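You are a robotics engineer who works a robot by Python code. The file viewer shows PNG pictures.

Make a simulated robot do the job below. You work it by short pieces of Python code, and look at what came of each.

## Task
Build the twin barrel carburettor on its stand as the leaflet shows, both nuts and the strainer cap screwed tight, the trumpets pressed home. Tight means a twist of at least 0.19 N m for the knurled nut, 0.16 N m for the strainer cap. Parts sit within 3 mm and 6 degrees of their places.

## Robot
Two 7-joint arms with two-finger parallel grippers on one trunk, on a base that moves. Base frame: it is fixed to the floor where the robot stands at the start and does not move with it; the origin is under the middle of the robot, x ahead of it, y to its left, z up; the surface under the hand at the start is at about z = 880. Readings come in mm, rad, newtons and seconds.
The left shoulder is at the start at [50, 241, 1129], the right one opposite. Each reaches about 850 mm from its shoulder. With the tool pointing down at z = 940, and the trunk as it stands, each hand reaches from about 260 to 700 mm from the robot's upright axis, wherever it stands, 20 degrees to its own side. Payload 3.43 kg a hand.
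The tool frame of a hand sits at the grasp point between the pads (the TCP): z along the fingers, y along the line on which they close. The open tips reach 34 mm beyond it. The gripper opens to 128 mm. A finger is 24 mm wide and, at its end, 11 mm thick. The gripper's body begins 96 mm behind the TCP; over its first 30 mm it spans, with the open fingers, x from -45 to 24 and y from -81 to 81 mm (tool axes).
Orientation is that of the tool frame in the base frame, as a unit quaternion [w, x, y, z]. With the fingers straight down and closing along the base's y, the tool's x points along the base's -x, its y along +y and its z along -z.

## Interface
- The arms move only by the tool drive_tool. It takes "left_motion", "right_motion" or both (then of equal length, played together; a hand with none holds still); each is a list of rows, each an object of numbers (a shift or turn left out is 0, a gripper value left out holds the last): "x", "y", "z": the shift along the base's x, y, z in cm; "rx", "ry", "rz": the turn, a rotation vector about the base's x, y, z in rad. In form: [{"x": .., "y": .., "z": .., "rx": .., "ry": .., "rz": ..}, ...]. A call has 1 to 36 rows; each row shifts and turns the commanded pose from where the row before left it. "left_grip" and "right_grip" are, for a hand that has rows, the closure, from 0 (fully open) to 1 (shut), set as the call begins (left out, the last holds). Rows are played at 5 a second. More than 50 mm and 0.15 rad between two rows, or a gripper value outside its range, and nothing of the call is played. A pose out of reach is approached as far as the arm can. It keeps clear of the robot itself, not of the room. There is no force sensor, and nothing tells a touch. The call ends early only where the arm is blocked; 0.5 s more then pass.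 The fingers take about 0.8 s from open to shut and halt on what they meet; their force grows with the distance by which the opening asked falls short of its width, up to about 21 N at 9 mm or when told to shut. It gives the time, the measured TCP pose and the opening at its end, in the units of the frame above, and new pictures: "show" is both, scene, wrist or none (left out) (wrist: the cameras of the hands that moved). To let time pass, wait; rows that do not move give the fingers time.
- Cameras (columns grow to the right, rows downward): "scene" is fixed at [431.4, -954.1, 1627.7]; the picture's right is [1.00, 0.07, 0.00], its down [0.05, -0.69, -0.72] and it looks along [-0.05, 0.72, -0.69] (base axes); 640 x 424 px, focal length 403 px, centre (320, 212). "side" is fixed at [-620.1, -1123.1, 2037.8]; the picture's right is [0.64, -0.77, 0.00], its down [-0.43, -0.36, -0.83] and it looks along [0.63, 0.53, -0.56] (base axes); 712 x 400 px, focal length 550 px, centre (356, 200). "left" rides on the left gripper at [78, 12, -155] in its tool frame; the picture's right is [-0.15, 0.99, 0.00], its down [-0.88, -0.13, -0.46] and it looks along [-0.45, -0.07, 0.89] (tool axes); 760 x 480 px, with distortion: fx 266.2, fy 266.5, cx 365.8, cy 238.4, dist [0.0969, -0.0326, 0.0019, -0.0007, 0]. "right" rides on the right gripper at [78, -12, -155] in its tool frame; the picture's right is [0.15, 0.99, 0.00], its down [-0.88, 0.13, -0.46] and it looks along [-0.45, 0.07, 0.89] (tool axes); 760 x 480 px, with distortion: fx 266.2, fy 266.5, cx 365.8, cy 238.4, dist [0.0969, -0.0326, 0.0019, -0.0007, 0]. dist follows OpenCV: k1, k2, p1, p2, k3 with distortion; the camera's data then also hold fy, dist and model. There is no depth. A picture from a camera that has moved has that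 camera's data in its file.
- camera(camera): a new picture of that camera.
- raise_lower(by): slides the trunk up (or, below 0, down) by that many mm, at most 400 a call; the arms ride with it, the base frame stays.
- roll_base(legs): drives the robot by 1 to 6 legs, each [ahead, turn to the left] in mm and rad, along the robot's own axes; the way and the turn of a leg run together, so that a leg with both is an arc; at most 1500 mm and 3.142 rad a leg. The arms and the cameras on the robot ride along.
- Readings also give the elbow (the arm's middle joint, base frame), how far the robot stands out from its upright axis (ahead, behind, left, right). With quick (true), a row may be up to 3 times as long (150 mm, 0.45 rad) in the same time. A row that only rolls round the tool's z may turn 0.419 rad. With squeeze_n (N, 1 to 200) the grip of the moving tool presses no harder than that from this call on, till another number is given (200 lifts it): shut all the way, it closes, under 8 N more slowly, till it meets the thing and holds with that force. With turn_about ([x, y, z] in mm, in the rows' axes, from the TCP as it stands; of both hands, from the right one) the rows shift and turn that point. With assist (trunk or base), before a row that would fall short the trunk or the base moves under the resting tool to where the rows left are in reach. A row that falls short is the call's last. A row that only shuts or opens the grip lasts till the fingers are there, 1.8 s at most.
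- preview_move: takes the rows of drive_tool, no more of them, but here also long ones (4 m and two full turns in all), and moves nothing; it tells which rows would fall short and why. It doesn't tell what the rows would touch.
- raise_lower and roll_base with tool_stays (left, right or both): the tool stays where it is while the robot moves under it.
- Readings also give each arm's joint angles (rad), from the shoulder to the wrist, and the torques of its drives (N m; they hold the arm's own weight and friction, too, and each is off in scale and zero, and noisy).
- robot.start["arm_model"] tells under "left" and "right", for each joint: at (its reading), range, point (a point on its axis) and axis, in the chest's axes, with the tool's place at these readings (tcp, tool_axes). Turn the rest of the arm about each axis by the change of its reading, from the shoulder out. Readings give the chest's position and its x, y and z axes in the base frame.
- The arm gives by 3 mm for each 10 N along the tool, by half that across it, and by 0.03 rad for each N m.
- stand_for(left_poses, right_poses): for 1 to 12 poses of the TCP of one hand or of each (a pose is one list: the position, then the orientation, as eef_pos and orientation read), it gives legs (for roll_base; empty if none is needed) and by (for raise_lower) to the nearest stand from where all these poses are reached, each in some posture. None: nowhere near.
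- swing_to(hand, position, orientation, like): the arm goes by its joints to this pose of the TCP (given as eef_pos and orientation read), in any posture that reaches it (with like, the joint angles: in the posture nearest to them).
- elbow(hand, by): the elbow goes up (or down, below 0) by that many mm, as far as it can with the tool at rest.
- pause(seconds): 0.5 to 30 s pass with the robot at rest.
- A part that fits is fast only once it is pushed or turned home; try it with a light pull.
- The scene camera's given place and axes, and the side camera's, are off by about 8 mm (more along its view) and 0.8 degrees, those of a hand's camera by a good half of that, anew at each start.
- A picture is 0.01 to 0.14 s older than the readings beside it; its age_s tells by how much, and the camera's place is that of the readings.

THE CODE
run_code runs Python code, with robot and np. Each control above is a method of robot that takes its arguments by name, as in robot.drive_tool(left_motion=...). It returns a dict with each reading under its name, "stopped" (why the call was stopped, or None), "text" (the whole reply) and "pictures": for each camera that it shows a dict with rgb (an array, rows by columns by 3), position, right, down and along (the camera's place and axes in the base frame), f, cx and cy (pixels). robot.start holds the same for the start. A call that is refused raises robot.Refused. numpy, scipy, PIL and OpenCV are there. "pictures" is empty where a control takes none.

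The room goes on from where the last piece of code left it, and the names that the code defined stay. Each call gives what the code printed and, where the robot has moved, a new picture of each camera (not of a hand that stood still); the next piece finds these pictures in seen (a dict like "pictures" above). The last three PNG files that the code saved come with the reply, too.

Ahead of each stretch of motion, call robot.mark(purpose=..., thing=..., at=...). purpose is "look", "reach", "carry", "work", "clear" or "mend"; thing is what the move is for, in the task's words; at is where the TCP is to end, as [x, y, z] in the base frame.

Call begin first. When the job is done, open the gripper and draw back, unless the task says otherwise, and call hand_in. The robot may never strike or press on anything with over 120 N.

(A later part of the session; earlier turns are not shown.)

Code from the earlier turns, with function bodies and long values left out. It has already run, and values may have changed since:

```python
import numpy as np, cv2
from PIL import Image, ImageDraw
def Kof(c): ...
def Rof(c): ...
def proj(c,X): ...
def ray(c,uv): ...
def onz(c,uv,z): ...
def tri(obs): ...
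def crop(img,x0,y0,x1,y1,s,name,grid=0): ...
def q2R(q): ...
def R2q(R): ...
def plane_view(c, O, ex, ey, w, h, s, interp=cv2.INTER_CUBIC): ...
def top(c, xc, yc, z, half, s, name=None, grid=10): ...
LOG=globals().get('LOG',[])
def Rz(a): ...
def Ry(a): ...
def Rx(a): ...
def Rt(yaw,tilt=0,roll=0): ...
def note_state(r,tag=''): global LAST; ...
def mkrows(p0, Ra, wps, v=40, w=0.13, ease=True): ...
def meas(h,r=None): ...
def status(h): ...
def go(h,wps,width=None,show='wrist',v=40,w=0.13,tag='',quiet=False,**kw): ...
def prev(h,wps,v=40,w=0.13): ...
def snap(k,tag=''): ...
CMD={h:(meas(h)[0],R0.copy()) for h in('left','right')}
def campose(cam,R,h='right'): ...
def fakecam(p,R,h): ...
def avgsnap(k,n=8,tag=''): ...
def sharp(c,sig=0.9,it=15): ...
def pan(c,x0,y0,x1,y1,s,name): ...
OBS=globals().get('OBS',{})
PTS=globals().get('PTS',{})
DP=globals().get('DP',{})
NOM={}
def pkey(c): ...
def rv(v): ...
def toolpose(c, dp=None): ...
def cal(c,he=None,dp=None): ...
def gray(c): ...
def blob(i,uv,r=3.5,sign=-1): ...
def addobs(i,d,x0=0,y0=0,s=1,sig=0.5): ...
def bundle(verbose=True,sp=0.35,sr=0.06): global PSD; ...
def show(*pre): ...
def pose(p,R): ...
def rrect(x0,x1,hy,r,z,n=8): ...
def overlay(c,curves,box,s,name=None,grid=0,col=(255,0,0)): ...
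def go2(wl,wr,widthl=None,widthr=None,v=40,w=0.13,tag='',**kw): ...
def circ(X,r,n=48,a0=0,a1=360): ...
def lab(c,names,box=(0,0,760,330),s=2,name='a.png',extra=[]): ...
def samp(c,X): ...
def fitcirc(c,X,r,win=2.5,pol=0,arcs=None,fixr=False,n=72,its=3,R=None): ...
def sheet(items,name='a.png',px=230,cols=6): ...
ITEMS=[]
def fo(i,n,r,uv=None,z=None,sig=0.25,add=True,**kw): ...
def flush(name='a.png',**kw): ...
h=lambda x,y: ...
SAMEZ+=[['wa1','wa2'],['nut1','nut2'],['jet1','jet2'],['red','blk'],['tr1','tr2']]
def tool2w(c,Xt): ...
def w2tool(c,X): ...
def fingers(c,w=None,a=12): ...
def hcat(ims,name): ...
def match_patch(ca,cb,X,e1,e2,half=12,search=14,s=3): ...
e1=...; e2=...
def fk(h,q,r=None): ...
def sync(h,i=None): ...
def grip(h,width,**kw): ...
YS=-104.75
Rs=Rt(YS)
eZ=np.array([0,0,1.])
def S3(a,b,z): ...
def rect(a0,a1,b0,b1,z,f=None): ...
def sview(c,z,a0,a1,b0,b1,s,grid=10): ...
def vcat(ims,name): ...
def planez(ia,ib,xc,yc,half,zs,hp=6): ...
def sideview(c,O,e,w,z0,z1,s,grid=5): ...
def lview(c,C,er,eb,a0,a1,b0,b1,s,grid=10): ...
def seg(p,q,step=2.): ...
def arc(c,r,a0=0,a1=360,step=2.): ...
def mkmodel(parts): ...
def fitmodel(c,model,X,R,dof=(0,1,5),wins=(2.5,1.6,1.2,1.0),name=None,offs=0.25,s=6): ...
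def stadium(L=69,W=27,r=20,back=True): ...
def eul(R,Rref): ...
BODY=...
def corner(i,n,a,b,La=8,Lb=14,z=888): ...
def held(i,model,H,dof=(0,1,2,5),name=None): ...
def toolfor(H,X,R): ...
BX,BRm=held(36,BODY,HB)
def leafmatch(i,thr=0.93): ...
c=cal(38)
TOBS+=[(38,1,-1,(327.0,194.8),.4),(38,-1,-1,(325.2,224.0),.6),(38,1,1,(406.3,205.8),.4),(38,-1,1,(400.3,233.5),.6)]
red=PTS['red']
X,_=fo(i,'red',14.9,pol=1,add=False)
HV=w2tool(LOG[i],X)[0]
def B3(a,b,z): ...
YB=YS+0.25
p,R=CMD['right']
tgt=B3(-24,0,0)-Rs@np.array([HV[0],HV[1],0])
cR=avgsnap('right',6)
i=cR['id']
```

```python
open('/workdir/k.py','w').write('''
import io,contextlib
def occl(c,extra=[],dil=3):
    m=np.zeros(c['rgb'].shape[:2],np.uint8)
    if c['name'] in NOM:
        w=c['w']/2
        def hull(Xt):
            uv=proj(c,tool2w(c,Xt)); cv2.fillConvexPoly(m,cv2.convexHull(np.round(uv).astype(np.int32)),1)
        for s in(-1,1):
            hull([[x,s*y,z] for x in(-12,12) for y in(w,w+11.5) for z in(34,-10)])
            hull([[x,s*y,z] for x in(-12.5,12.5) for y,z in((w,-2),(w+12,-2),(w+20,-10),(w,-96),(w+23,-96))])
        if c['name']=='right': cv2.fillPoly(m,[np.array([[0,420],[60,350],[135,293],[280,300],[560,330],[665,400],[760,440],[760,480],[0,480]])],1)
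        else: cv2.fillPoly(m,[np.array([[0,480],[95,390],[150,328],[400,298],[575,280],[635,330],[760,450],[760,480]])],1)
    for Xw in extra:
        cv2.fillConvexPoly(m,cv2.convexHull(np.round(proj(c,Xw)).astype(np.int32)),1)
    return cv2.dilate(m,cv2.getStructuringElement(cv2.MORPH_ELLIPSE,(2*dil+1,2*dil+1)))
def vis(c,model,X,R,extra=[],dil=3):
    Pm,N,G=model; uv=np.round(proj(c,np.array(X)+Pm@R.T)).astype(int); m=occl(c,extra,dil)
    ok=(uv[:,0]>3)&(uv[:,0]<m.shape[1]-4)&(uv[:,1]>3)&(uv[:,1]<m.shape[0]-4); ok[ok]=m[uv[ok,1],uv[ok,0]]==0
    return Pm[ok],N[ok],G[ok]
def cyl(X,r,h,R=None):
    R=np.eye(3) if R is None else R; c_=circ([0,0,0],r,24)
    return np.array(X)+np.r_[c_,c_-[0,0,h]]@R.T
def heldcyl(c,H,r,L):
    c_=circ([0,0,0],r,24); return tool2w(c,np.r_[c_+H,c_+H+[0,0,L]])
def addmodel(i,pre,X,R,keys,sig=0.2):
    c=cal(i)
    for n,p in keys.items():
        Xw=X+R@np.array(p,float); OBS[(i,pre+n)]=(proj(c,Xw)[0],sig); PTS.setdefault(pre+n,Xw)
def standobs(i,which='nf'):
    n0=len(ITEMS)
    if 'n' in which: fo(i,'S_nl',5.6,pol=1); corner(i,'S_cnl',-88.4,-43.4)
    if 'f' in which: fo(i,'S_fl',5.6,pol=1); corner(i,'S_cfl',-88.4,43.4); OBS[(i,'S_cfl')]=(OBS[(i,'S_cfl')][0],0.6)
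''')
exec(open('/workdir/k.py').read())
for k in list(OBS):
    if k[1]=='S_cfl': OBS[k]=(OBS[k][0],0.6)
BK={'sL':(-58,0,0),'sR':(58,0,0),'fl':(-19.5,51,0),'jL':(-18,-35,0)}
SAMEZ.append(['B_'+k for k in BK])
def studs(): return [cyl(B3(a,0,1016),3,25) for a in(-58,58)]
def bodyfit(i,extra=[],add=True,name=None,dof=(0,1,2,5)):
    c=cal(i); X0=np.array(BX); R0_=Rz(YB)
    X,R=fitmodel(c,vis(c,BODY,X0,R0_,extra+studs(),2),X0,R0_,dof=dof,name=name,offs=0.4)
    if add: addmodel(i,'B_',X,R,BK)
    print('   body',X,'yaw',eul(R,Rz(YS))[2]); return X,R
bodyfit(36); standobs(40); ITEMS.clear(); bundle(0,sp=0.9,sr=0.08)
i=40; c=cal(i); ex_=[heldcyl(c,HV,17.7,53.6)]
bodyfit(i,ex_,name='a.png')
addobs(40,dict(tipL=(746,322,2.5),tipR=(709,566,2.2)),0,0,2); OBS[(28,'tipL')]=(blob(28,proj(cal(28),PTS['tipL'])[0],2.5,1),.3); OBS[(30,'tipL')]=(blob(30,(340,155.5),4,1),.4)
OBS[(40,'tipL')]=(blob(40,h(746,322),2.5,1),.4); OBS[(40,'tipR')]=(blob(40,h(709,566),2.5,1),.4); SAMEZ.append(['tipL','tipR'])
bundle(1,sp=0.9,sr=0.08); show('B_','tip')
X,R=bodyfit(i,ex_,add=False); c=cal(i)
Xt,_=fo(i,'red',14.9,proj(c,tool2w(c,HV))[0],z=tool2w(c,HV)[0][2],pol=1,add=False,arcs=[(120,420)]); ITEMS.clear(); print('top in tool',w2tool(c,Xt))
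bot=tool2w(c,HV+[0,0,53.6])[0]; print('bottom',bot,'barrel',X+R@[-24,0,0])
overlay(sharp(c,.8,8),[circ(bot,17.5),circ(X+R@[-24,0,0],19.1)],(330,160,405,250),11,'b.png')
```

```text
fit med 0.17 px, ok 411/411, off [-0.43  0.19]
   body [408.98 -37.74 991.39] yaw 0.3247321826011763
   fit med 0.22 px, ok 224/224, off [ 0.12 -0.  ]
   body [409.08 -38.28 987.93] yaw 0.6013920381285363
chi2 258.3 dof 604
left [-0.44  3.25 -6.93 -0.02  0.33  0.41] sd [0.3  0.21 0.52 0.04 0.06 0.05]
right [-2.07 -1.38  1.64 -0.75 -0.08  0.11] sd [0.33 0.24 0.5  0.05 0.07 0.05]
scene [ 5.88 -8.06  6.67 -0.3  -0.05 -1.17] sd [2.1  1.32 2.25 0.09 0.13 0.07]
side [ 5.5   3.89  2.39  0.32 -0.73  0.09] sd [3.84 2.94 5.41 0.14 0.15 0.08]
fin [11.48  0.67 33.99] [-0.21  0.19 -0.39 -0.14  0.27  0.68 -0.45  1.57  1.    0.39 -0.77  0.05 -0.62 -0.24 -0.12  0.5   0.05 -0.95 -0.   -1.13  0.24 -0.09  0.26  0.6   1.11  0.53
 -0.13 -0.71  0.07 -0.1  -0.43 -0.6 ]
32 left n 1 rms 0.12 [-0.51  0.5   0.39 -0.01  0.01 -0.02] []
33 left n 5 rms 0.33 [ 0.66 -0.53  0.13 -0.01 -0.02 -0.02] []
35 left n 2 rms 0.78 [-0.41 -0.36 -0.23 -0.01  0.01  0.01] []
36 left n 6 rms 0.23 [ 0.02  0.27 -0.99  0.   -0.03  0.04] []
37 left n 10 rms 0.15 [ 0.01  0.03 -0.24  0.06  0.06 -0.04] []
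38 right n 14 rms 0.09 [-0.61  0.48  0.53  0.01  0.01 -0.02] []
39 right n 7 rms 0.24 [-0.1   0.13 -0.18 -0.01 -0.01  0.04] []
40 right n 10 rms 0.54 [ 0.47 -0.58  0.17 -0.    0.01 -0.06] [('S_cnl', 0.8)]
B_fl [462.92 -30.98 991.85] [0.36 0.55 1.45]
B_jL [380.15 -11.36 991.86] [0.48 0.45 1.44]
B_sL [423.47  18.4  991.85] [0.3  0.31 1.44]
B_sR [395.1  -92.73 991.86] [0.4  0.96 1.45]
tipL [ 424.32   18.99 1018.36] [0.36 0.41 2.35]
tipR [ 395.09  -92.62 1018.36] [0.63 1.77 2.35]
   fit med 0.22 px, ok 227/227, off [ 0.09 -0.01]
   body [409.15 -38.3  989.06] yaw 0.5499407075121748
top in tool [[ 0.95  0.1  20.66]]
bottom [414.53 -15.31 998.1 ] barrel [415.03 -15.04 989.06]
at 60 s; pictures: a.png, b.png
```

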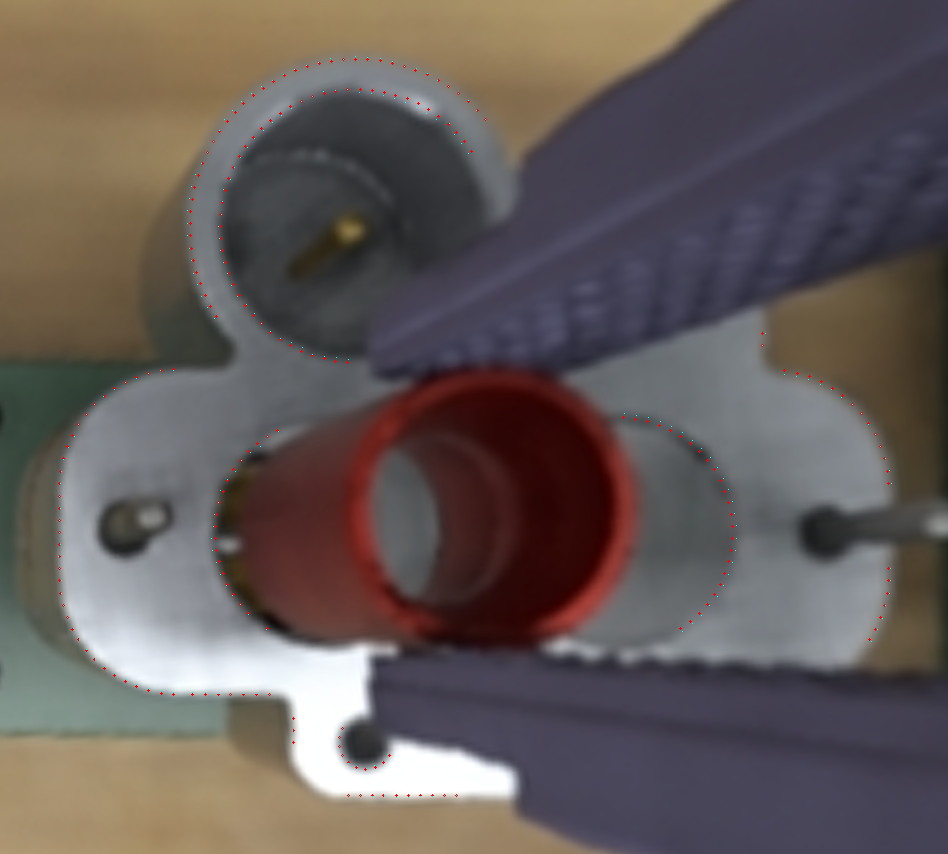

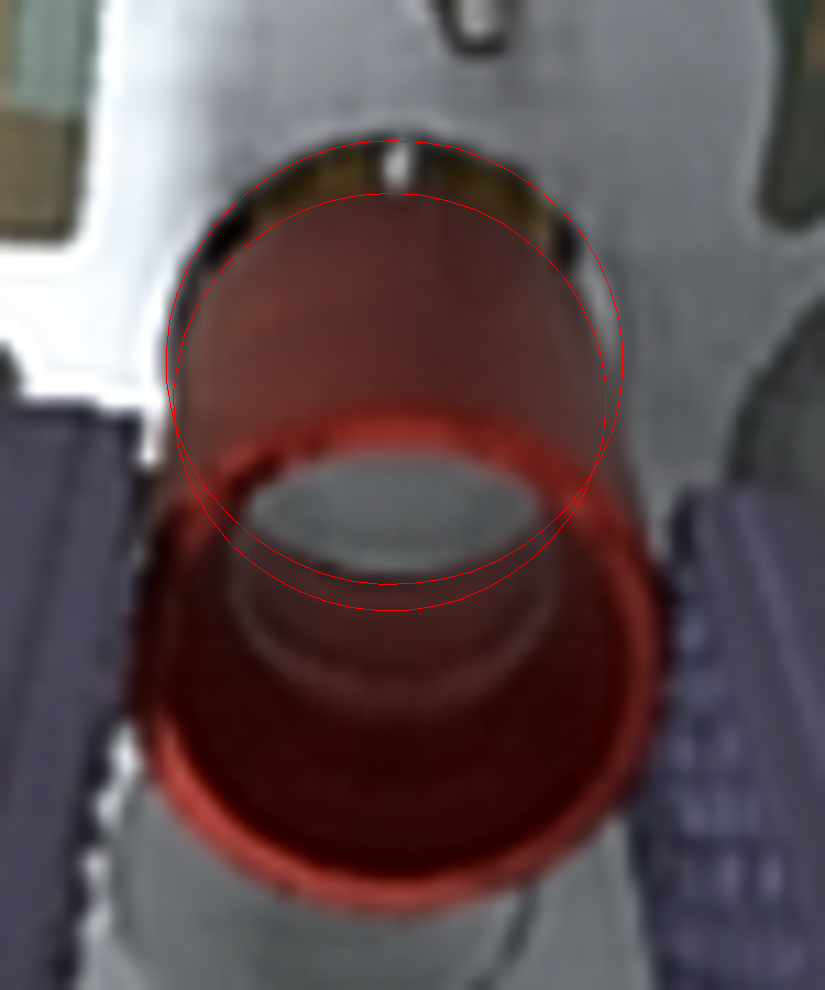

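```python
X,R=bodyfit(40,ex_,dof=(0,1,5)); bundle(0,sp=0.9,sr=0.08); show('B_')
X,R=bodyfit(40,ex_,dof=(0,1,5),add=False)
def insert_target(h,i,Hbot,Xt,Rn):
    # tool position that puts the held point Hbot (tool frame) at Xt with orientation Rn
    return np.array(Xt,float)-Rn@np.array(Hbot,float)
sync('right',40); p,R_=CMD['right']; Xb=X+R@[-24,0,0]; Xb[1]-=0.15
pa=insert_target('right',40,HV+[0,0,53.6],[Xb[0],Xb[1],995.5],Rs); print(pa,p)
go('right',[(pa,Rs),(pa+[0,0,-12],None,4)],show=None)
```

```text
fit med 0.23 px, ok 227/227, off [-0.47 -0.34]
   body [409.08 -37.28 991.5 ] yaw 0.48114286300595654
B_fl [463.52 -31.82 989.11] [0.37 0.55 1.45]
B_jL [379.11 -11.79 989.12] [0.48 0.45 1.45]
B_sL [423.31  18.55 989.11] [0.3  0.31 1.45]
B_sR [394.32 -94.8  989.12] [0.4  0.97 1.45]
   fit med 0.23 px, ok 227/227, off [-0.57 -0.37]
   body [408.92 -37.15 991.5 ] yaw 0.47592960453390576
[ 414.52  -14.89 1069.76] [ 414.19  -16.2  1071.98]
right t 60.8 pos [ 414.8  -15.1 1059. ] err [ 0.28 -0.21  1.24] roterr(deg) [-0.07  0.09 -0.2 ] w 34.6 stopped None
   q [1.805, -0.283, -1.553, 1.187, -1.346, 1.609, -0.269] tau [12.62, 2.68, 6.19, -1.79, 0.15, -0.27, -0.01] chest [1.1, 0.0, 1211.6]
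   pics [] rows 4
at 61 s; pictures: scene, right, side
```

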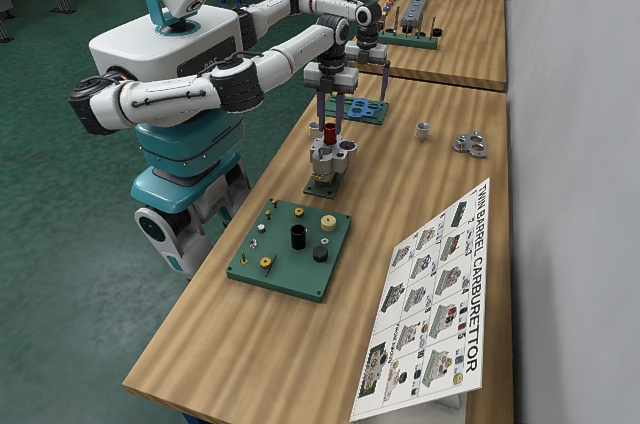

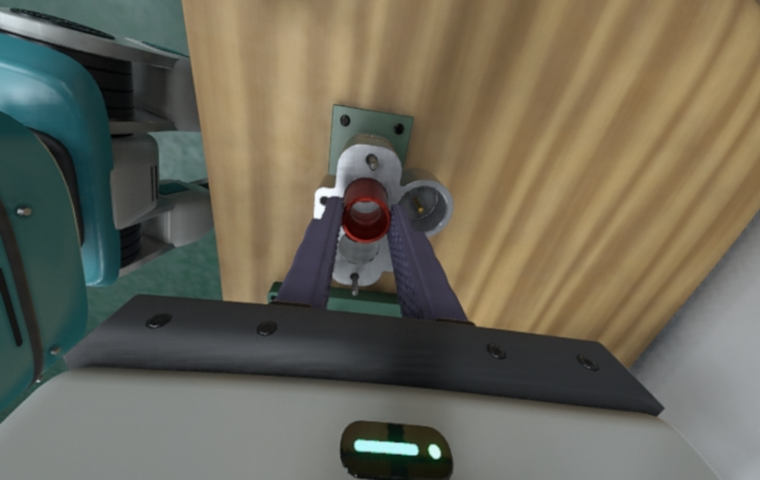

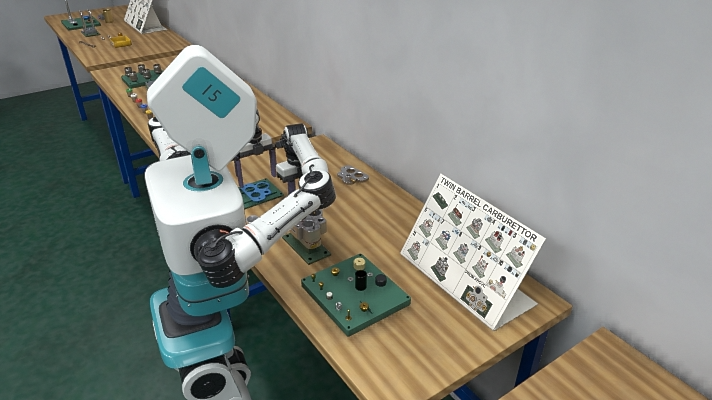

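```python
p,R_=CMD['right']
go('right',[([p[0],p[1],1027.5],None,8)],show=None)
robot.mark(purpose='clear',thing='red venturi',at=[p[0],p[1],1065])
grip('right',56)
cR=avgsnap('right',6); i=cR['id']; print(i)
standobs(i); bundle(0,sp=0.9,sr=0.08)
bodyfit(i,[cyl(B3(-24,0,999),18,8)],dof=(0,1,2,5),add=False)
X,R=bodyfit(i,[cyl(B3(-24,0,999),18,8)],dof=(0,1,5),name='a.png')
for z in(996,999,1002): print(z,fitcirc(cal(i),B3(-24,0,z),14.9,pol=1)[:3])
ITEMS.clear()
```

```text
right t 62.1 pos [ 415.5  -15.2 1029.3] err [ 0.98 -0.31  1.8 ] roterr(deg) [ 0.09  0.07 -0.2 ] w 34.6 stopped None
   q [1.756, -0.276, -1.595, 1.215, -1.379, 1.56, -0.257] tau [12.27, 2.21, 6.03, -1.83, 0.11, -0.13, -0.04] chest [1.0, 0.1, 1211.6]
   pics [] rows 4
right t 62.6 pos [ 415.5  -15.2 1029.2] err [ 0.98 -0.31  1.7 ] roterr(deg) [ 0.09  0.07 -0.2 ] w 55.2 stopped None
   q [1.754, -0.276, -1.595, 1.215, -1.379, 1.56, -0.257] tau [12.9, 2.19, 6.25, -1.77, 0.11, -0.05, -0.02] chest [1.0, 0.1, 1211.6]
41
   fit med 0.27 px, ok 223/223, off [ 0.4  -0.25]
   body [409.42 -38.48 986.84] yaw 0.8410361316438033
   fit med 0.24 px, ok 223/223, off [-0.91 -0.07]
   body [409.56 -36.38 991.5 ] yaw 0.43722380413506207
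996 (array([415.78, -14.69, 996.  ]), np.float64(15.074388721650575), np.float64(0.0769099003545853))
999 (array([415.89, -13.47, 999.  ]), np.float64(14.827622036468394), np.float64(0.07849292241323892))
1002 (array([ 415.67,  -13.8 , 1002.  ]), np.float64(15.734259215047253), np.float64(0.43017554860538026))
at 63 s; pictures: scene, right, side, a.png
```

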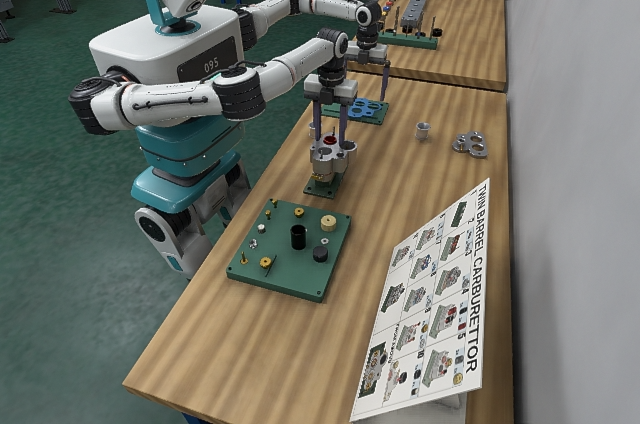

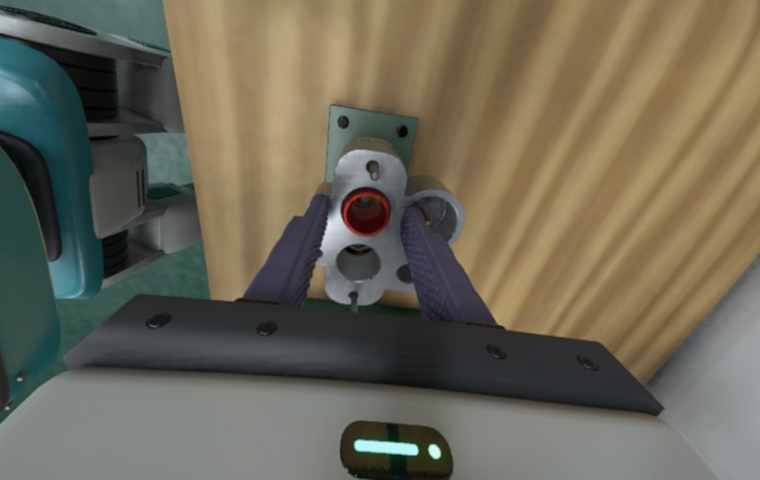

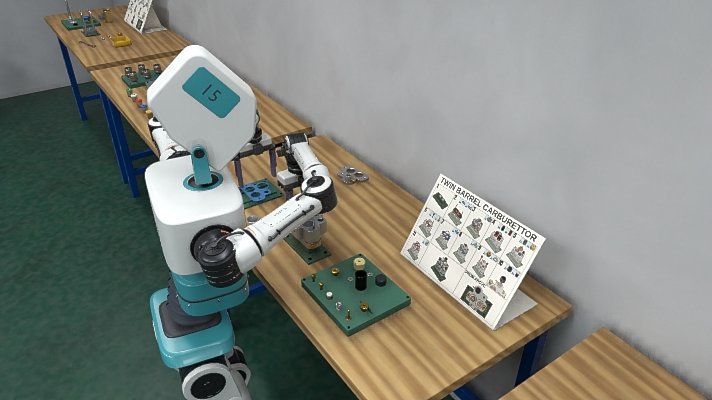

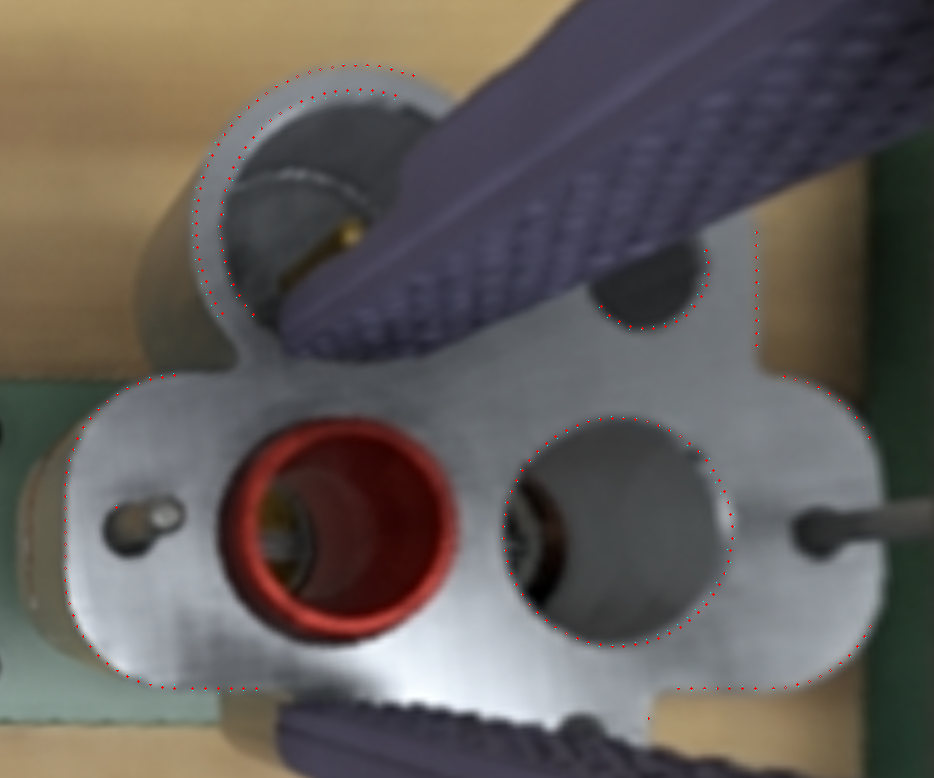

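```python
for k in [k for k in OBS if k[1].startswith('B_') and k[0] in(40,41)]: OBS[k]=(OBS[k][0],0.6)
blk=PTS['blk']; p,R_=CMD['right']
robot.mark(purpose='reach',thing='black venturi',at=[blk[0],blk[1],979])
go('right',[([p[0],p[1]-3,1060],None,18),([p[0]-10,p[1]-50,1070],Rs),([blk[0]+4,blk[1]+25,1030],Rs,46),([blk[0],blk[1],1005],Rs,20)],show=None)
cR=avgsnap('right',6); i=cR['id']; print(i,leafmatch(i))
fo(i,'T_nr',3.9,pol=1); fo(i,'T_fr',3.9,pol=1);fo(i,'cap',17.2,pol=1,sig=.5); fo(i,'nut2',11.6,pol=-1); fo(i,'blk',17.8,pol=1,add=False); fo(i,'wa2',8.8,pol=-1); fo(i,'wa1',8.8,pol=-1); fo(i,'nut1',11.6,pol=-1); fo(i,'flo',18.4,pol=-1); fo(i,'str',8.2,pol=-1); fo(i,'jet2',5.2,pol=-1); fo(i,'jet1',5.2,pol=-1)
flush()
```

```text
right t 65.5 pos [ 350.2 -327.3 1005.2] err [-2.61  0.02  0.2 ] roterr(deg) [ 0.23 -0.11 -0.2 ] w 55.2 stopped None
   q [1.693, 0.648, -1.632, 1.773, -1.471, 1.56, -0.623] tau [12.96, -0.16, 6.31, -1.39, 0.04, -0.13, -0.03] chest [1.0, 0.1, 1212.0]
   pics [] rows 12
42 ['L_i11', 'L_p11', 'L_pf']
at 65 s; pictures: scene, right, side, a.png
```

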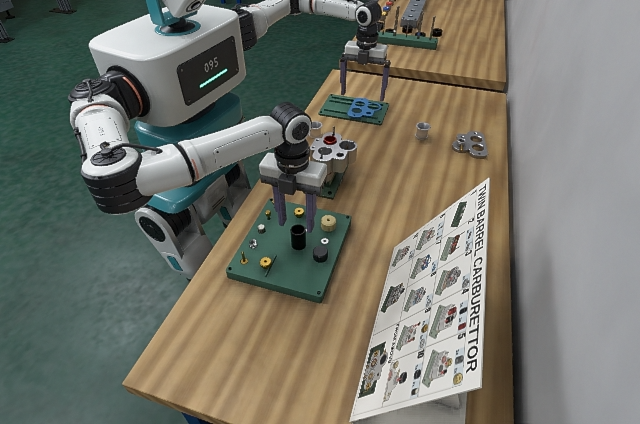

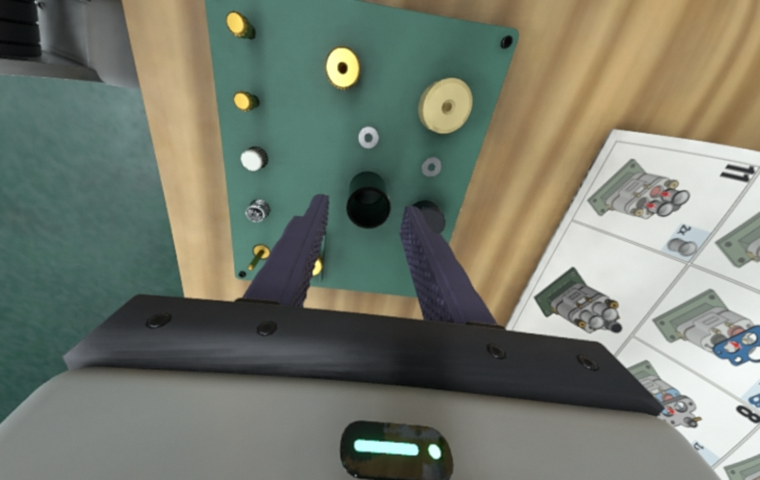

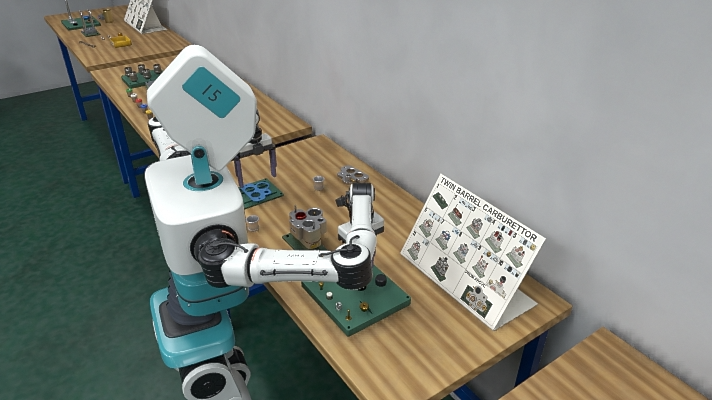

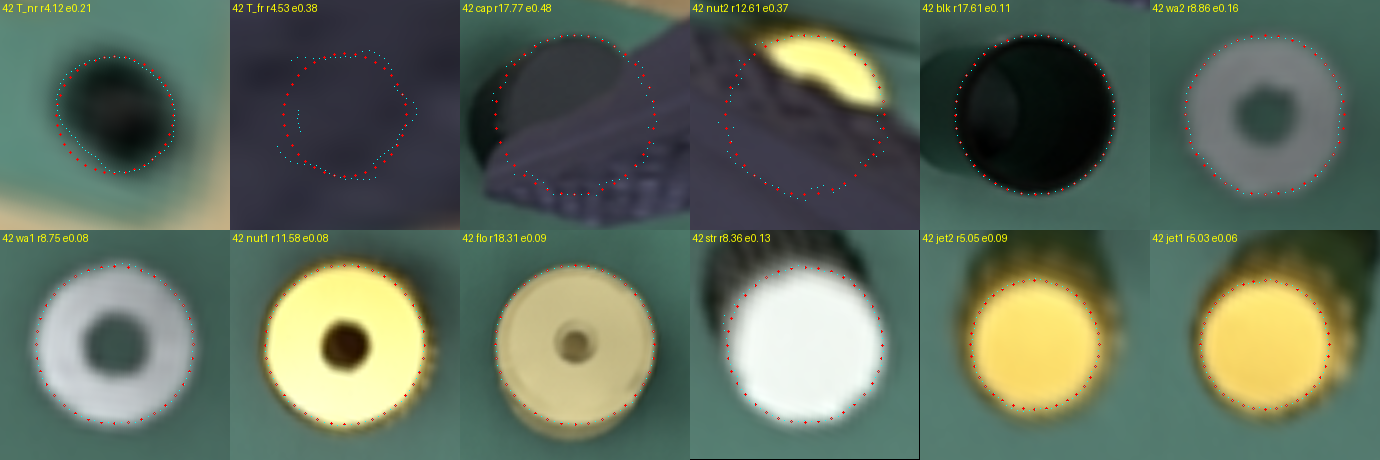

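```python
for n in('T_fr','cap','nut2'): OBS.pop((42,n))
fo(42,'T_fl',3.8,pol=1); fo(42,'blk',17.7,pol=1); ITEMS.clear()
TRAY={'T_nr':(3.9,1,.4),'T_fr':(3.9,1,.4),'T_nl':(3.9,1,.4),'T_fl':(3.9,1,.4),'nut1':(11.6,-1,.25),'nut2':(11.6,-1,.25),'wa1':(8.8,-1,.25),'wa2':(8.8,-1,.25),'flo':(18.4,-1,.4),'str':(8.2,-1,.3),'jet1':(5.1,-1,.25),'jet2':(5.1,-1,.25),'cap':(17,1,.7)}
def visible(c,X,r,extra=[]):
    q=(np.array(X)-c['position'])@Rof(c).T
    if q[2]<50 or np.hypot(q[0],q[1])/q[2]>1.5: return False
    uv=np.round(proj(c,circ(X,r+1.5,16))).astype(int); m=occl(c,extra,2)
    if (uv[:,0]<2).any() or (uv[:,0]>757).any() or (uv[:,1]<2).any() or (uv[:,1]>477).any(): return False
    return not m[uv[:,1],uv[:,0]].any()
def trayobs(i,skip=(),extra=[]):
    got=[]
    for n,(r_,pol,sg) in TRAY.items():
        if n not in skip and visible(cal(i),PTS[n],r_,extra): fo(i,n,r_,pol=pol,sig=sg); got.append(n)
    return got
def ba(v=0): bundle(v,sp=0.9,sr=0.08)
ba(); print(DP[pkey(LOG[42])]); sync('right',42); blk=PTS['blk']
go('right',[([blk[0],blk[1],990],Rs,10),([blk[0],blk[1],980],None,6)],show=None)
grip('right',0)
cR=avgsnap('right',6); i=cR['id']; print(i,trayobs(i,extra=[cyl(blk,18,54)]),leafmatch(i)); ba(); print(DP[pkey(LOG[i])],toolpose(LOG[i])[0])
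X,_=fo(i,'blk',17.7,pol=1,add=False,arcs=[(-60,20),(100,200),(200,300)]); flush(); print(X,PTS['blk'],w2tool(LOG[i],X),w2tool(LOG[i],PTS['blk']))
```

```text
[ 0.13 -0.01  0.53  0.02 -0.05 -0.03]
right t 66.5 pos [ 354.  -328.5  980.5] err [ 1.23 -1.18  0.5 ] roterr(deg) [ 0.16 -0.02 -0.2 ] w 55.2 stopped None
   q [1.648, 0.637, -1.656, 1.761, -1.515, 1.52, -0.625] tau [13.36, -0.08, 6.59, -0.98, 0.08, -0.18, -0.03] chest [1.0, 0.0, 1212.0]
   pics [] rows 4
right t 67.6 pos [ 354.  -328.4  980.6] err [ 1.23 -1.08  0.6 ] roterr(deg) [ 0.16 -0.02 -0.2 ] w 35.1 stopped None
   q [1.649, 0.637, -1.656, 1.761, -1.517, 1.52, -0.625] tau [13.36, 0.4, 6.72, -0.91, 0.13, -0.11, -0.02] chest [1.0, 0.1, 1212.0]
43 ['T_nr', 'T_fl', 'nut1', 'wa1', 'wa2', 'flo', 'str', 'jet2'] ['L_i11', 'L_p11', 'L_pf']
[ 0.28  0.97 -0.43  0.02  0.01 -0.05] [ 354.28 -327.43  980.17]
[ 354.25 -327.72  957.92] [ 352.73 -327.41  957.92] [[-0.31  0.03 22.25]] [[-0.4  -1.51 22.25]]
at 68 s; pictures: scene, right, side, a.png
```

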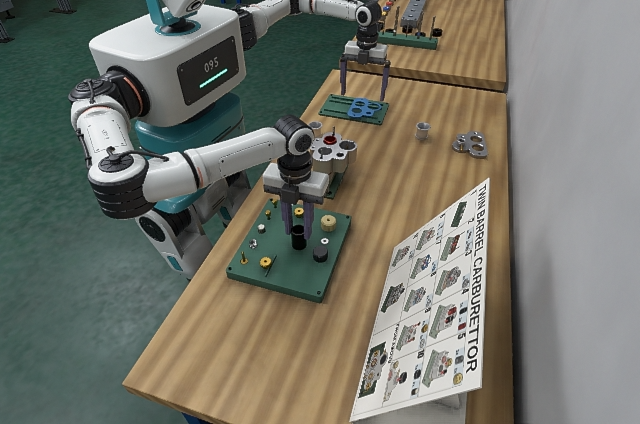

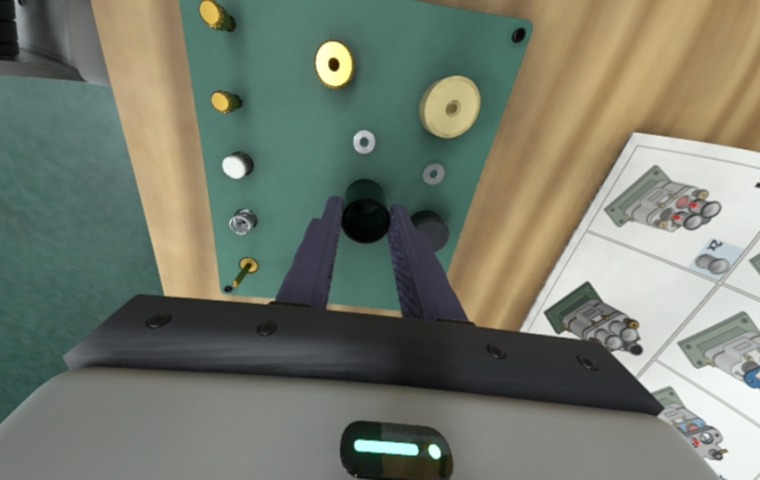

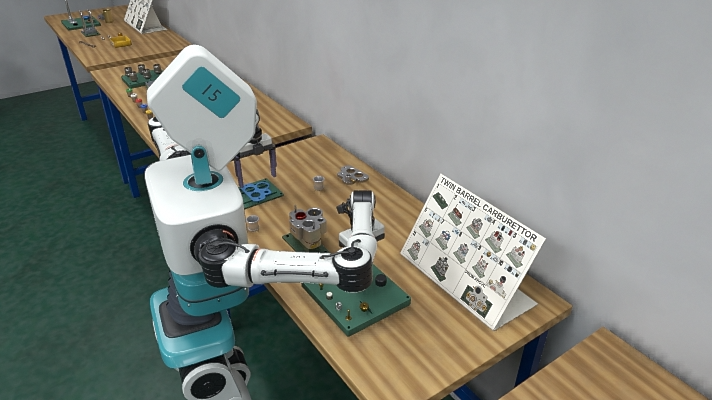

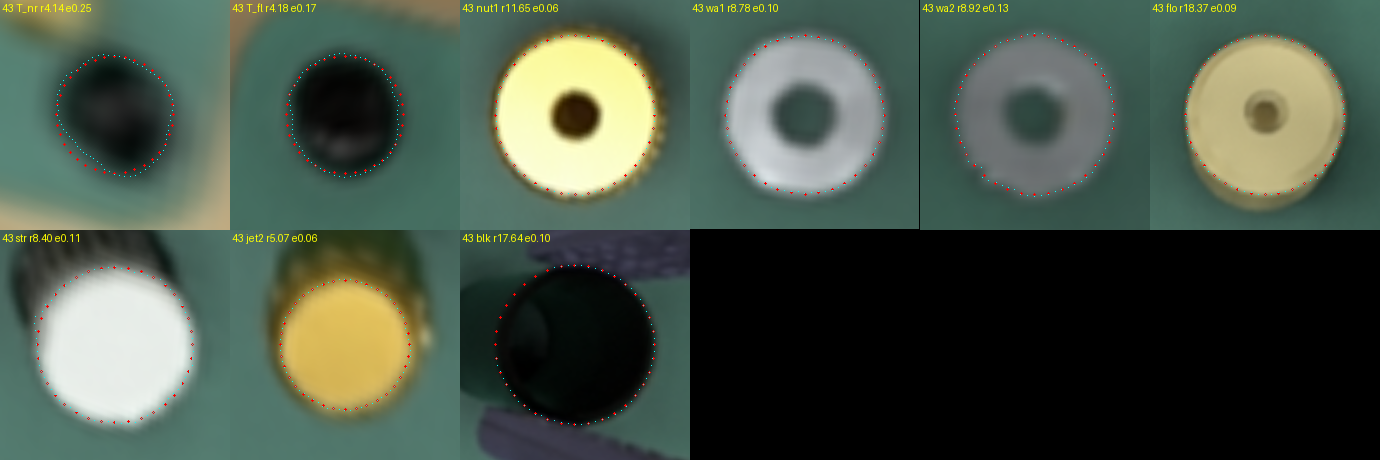

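```python
HV=np.array([-0.3,0.03,22.25])
p,R=CMD['right']; CMD['right']=(p+[0.8,0,0],R); p,R=CMD['right']
tgt=B3(24,0,0)-Rs@np.array([HV[0],HV[1],0])
robot.mark(purpose='carry',thing='black venturi',at=[tgt[0],tgt[1],1027])
e_=[tgt[0],tgt[1],1074]
go('right',[(p+[0,0,20],None,14),(p+[5,15,75],Rs,35),([392,-150,1108],Rs,45),([tgt[0]-1,tgt[1]-6,1104],Rs,32),(e_,Rs,11),(e_,Rs),(e_,Rs)],show=None)
cR=avgsnap('right',6); i=cR['id']; print(i)
standobs(i); ba(); ITEMS.clear(); c=cal(i); print(DP[pkey(c)],toolpose(c)[0]-CMD['right'][0])
ex_=[heldcyl(c,HV,17.7,53.6),cyl(B3(-24,0,998),18,8)]
bodyfit(i,ex_,add=False)
X,R=bodyfit(i,ex_,dof=(0,1,5),add=False,name='a.png')
bot=tool2w(c,HV+[0,0,53.6])[0]; print('bottom',bot,'barrel',X+R@[24,0,0],'red',fitcirc(c,B3(-24,0,997.5),14.9,pol=1)[:3])
overlay(sharp(c,.8,8),[circ(bot,17.5),circ(X+R@[24,0,0],19.1)],(330,160,405,250),11,'b.png')
```

```text
right t 70.9 pos [ 403.7  -61.5 1074.9] err [ 0.7  -0.82  0.9 ] roterr(deg) [ 0.16 -0.02 -0.2 ] w 35.1 stopped None
   q [1.834, -0.127, -1.543, 1.339, -1.316, 1.623, -0.269] tau [12.71, 3.01, 6.28, -1.9, 0.12, -0.12, 0.0] chest [1.0, -0.8, 1209.8]
   pics [] rows 16
44
[ 0.03  0.75 -1.01 -0.   -0.    0.  ] [ 0.73 -0.08 -0.11]
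   fit med 0.22 px, ok 275/275, off [ 0.22 -0.26]
   body [408.81 -37.96 987.52] yaw 0.4747852278030733
   fit med 0.29 px, ok 275/275, off [-0.56 -0.18]
   body [408.84 -37.15 991.5 ] yaw 0.47144116062218205
bottom [403.9  -61.06 998.04] barrel [402.92 -60.41 991.5 ] red (array([415.39, -14.52, 997.5 ]), np.float64(14.997689950066531), np.float64(0.06174929614649723))
at 71 s; pictures: scene, right, side, a.png, b.png
```

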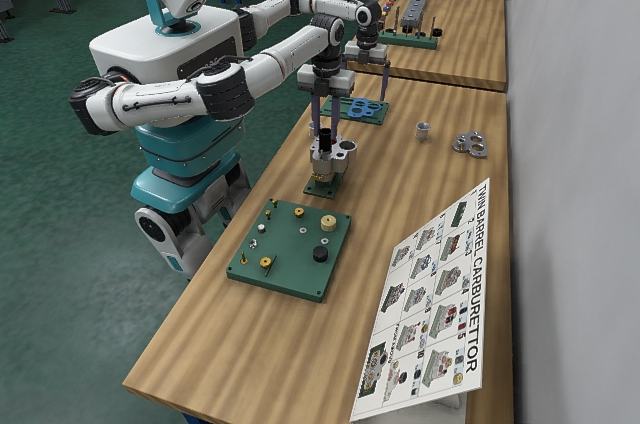

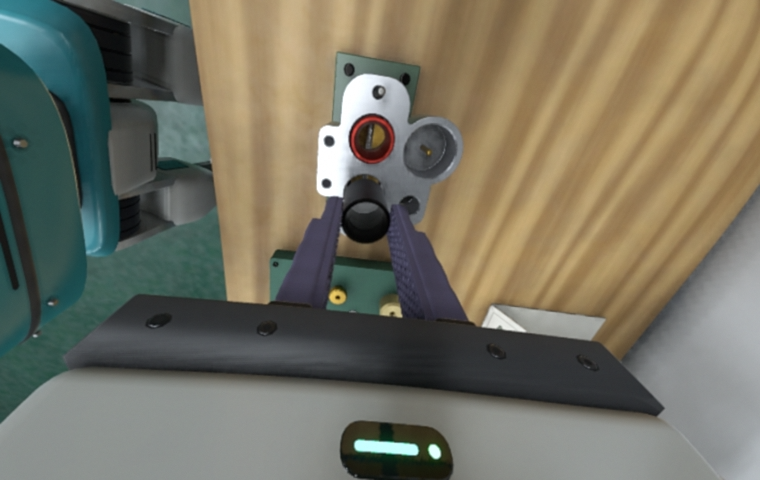

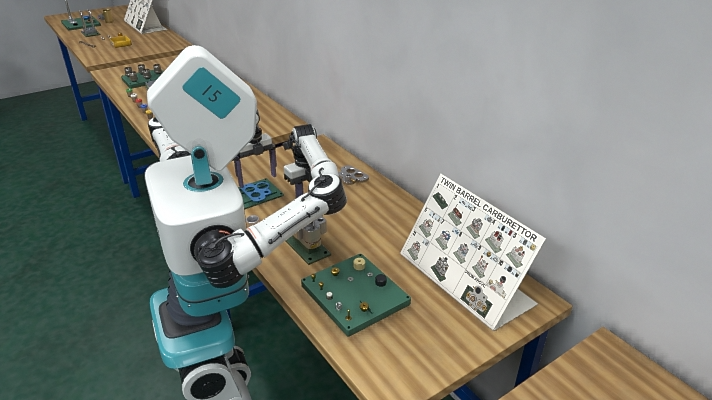

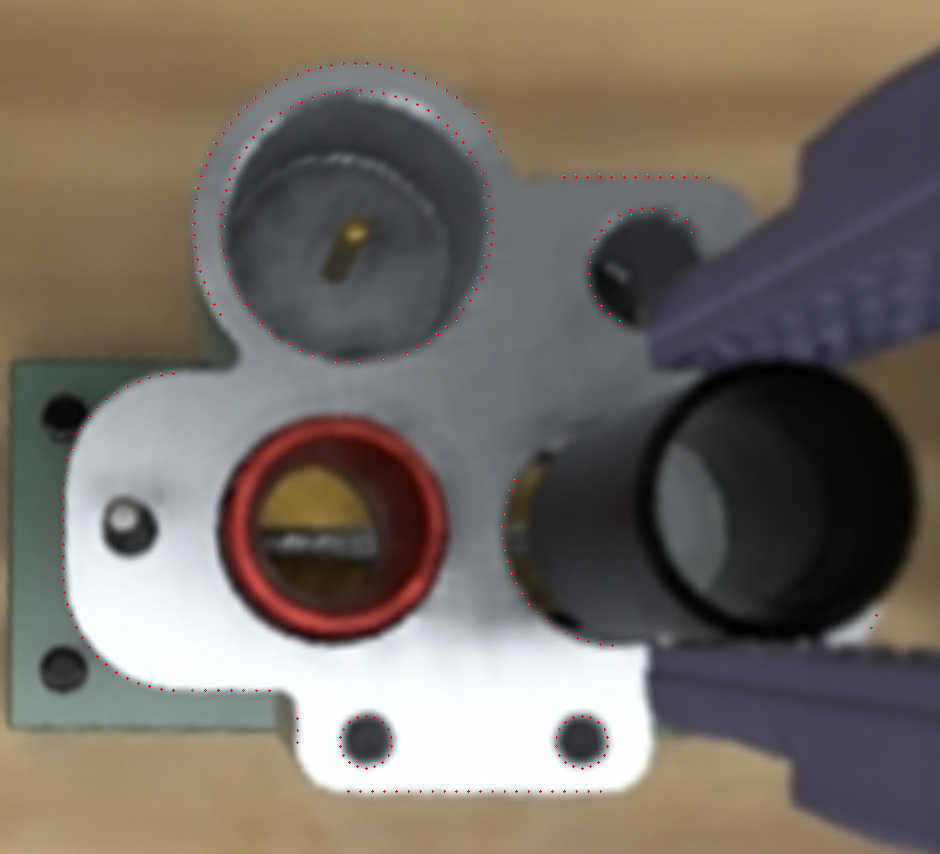

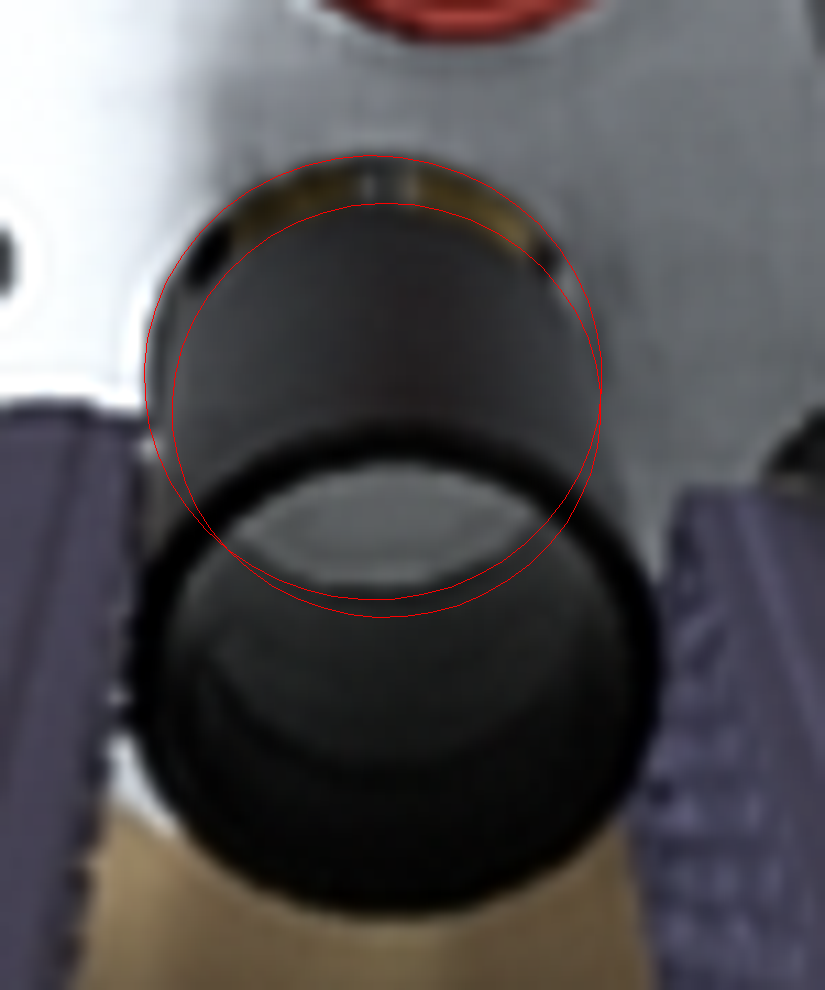

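```python
BX[2]=991.0
sync('right',44); p,R_=CMD['right']
pa=insert_target('right',44,HV+[0,0,53.6],[403.2,-60.6,995.5],Rs); print(pa,p)
go('right',[(pa,Rs),(pa+[0,0,-12],None,4)],show=None)
if meas('right')[0][2]-CMD['right'][0][2]<2.8:
    p,R_=CMD['right']
    go('right',[([p[0],p[1],1027.5],None,8)],show=None)
```

```text
[ 403.25  -60.3  1071.35] [ 403.73  -60.75 1073.89]
right t 72.1 pos [ 403.5  -59.6 1059.3] err [ 0.25  0.7  -0.05] roterr(deg) [ 0.16 -0.02  0.37] w 35.1 stopped None
   q [1.81, -0.126, -1.562, 1.354, -1.333, 1.599, -0.267] tau [12.75, 2.58, 6.22, -1.74, 0.06, -0.15, -0.01] chest [1.1, -0.9, 1209.8]
   pics [] rows 4
right t 73.2 pos [ 403.2  -59.5 1027.7] err [-0.05  0.8   0.2 ] roterr(deg) [ 0.16 -0.02  0.37] w 35.1 stopped None
   q [1.768, -0.126, -1.621, 1.381, -1.363, 1.534, -0.257] tau [12.85, 2.17, 6.59, -1.72, 0.14, -0.1, -0.02] chest [0.2, -0.9, 1210.1]
   pics [] rows 4
at 73 s; pictures: scene, right, side
```

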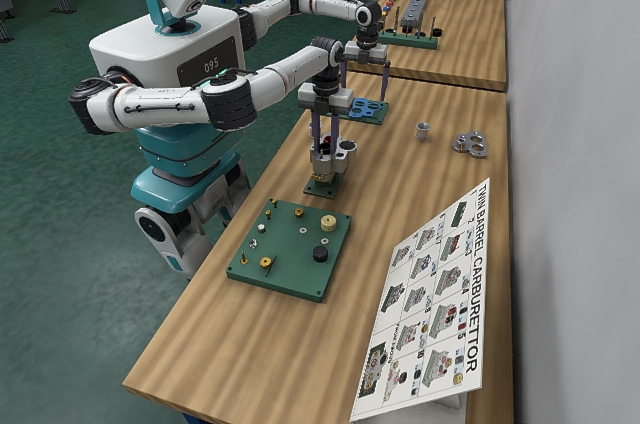

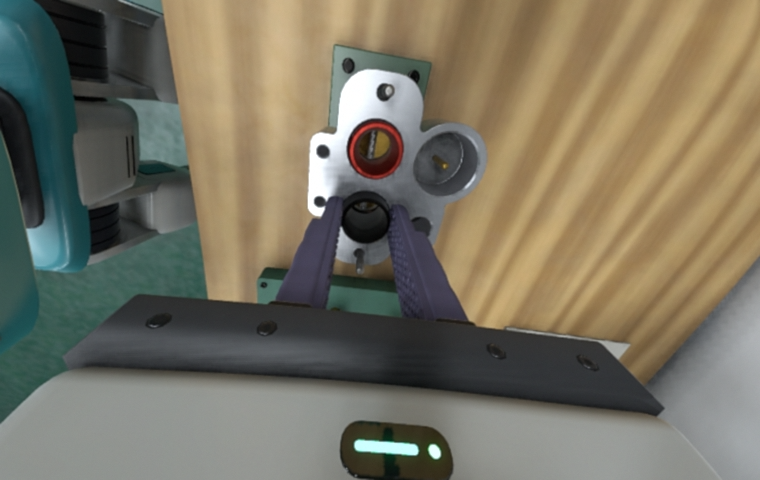

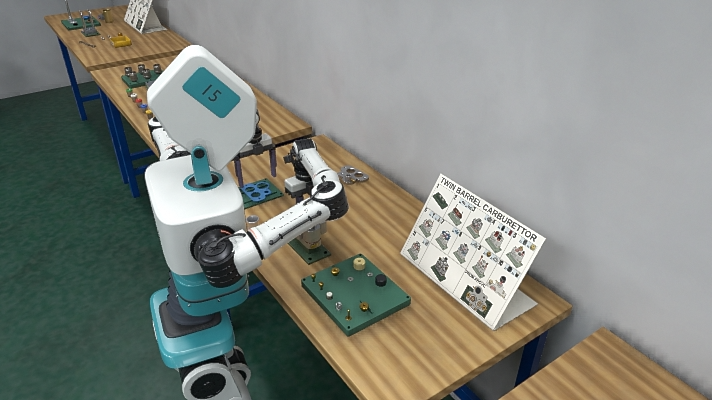

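```python
robot.mark(purpose='clear',thing='black venturi',at=[403,-62,1062])
grip('right',52)
cR=avgsnap('right',6); i=cR['id']; print(i)
print(fitcirc(cal(i),B3(24,0,997.5),17.6,pol=1)[:3],fitcirc(cal(i),B3(-24,0,997.5),14.9,pol=1)[:3])
PTS['spr']=(PTS['str']+PTS['pis'])/2; PTS['spr'][2]=917; print(PTS['spr'])
ims=[top(sharp(cal(i),.8,10),*PTS['spr'],20,8,grid=10) for i in(4,18,38,39,42,43)]
a=Image.new('RGB',(960,640))
for k,im in enumerate(ims): a.paste(im,((k%3)*320,(k//3)*320))
a.save('a.png')
def vview(i,X,w=40,z0=895,z1=945,s=8):
    c=sharp(cal(i),.7,8); d=np.array(X)-c['position']; e=np.cross(d,eZ); e/=np.linalg.norm(e); return sideview(c,X,e,w,z0,z1,s)
rows=[]
for n in('spr','jet1','str'):
    hcat([vview(i,PTS[n]) for i in(10,7,19,31 if n!='spr' else 39)],'t.jpg'); rows.append(Image.open('t.jpg').copy())
vcat(rows,'b.png')
```

```text
right t 74.0 pos [ 403.2  -59.4 1027.7] err [-0.05  0.9   0.2 ] roterr(deg) [ 0.16 -0.02  0.37] w 51.9 stopped None
   q [1.768, -0.126, -1.621, 1.381, -1.365, 1.534, -0.257] tau [13.22, 1.97, 6.4, -1.97, 0.12, -0.09, -0.02] chest [0.2, -0.8, 1210.1]
45
(array([402.67, -60.14, 997.5 ]), np.float64(17.80434095524868), np.float64(0.17039124018702068)) (array([415.21, -14.28, 997.5 ]), np.float64(15.150797902592485), np.float64(0.055872817029667274))
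[ 244.14 -335.1   917.  ]
at 74 s; pictures: scene, right, side, a.png, b.png
```

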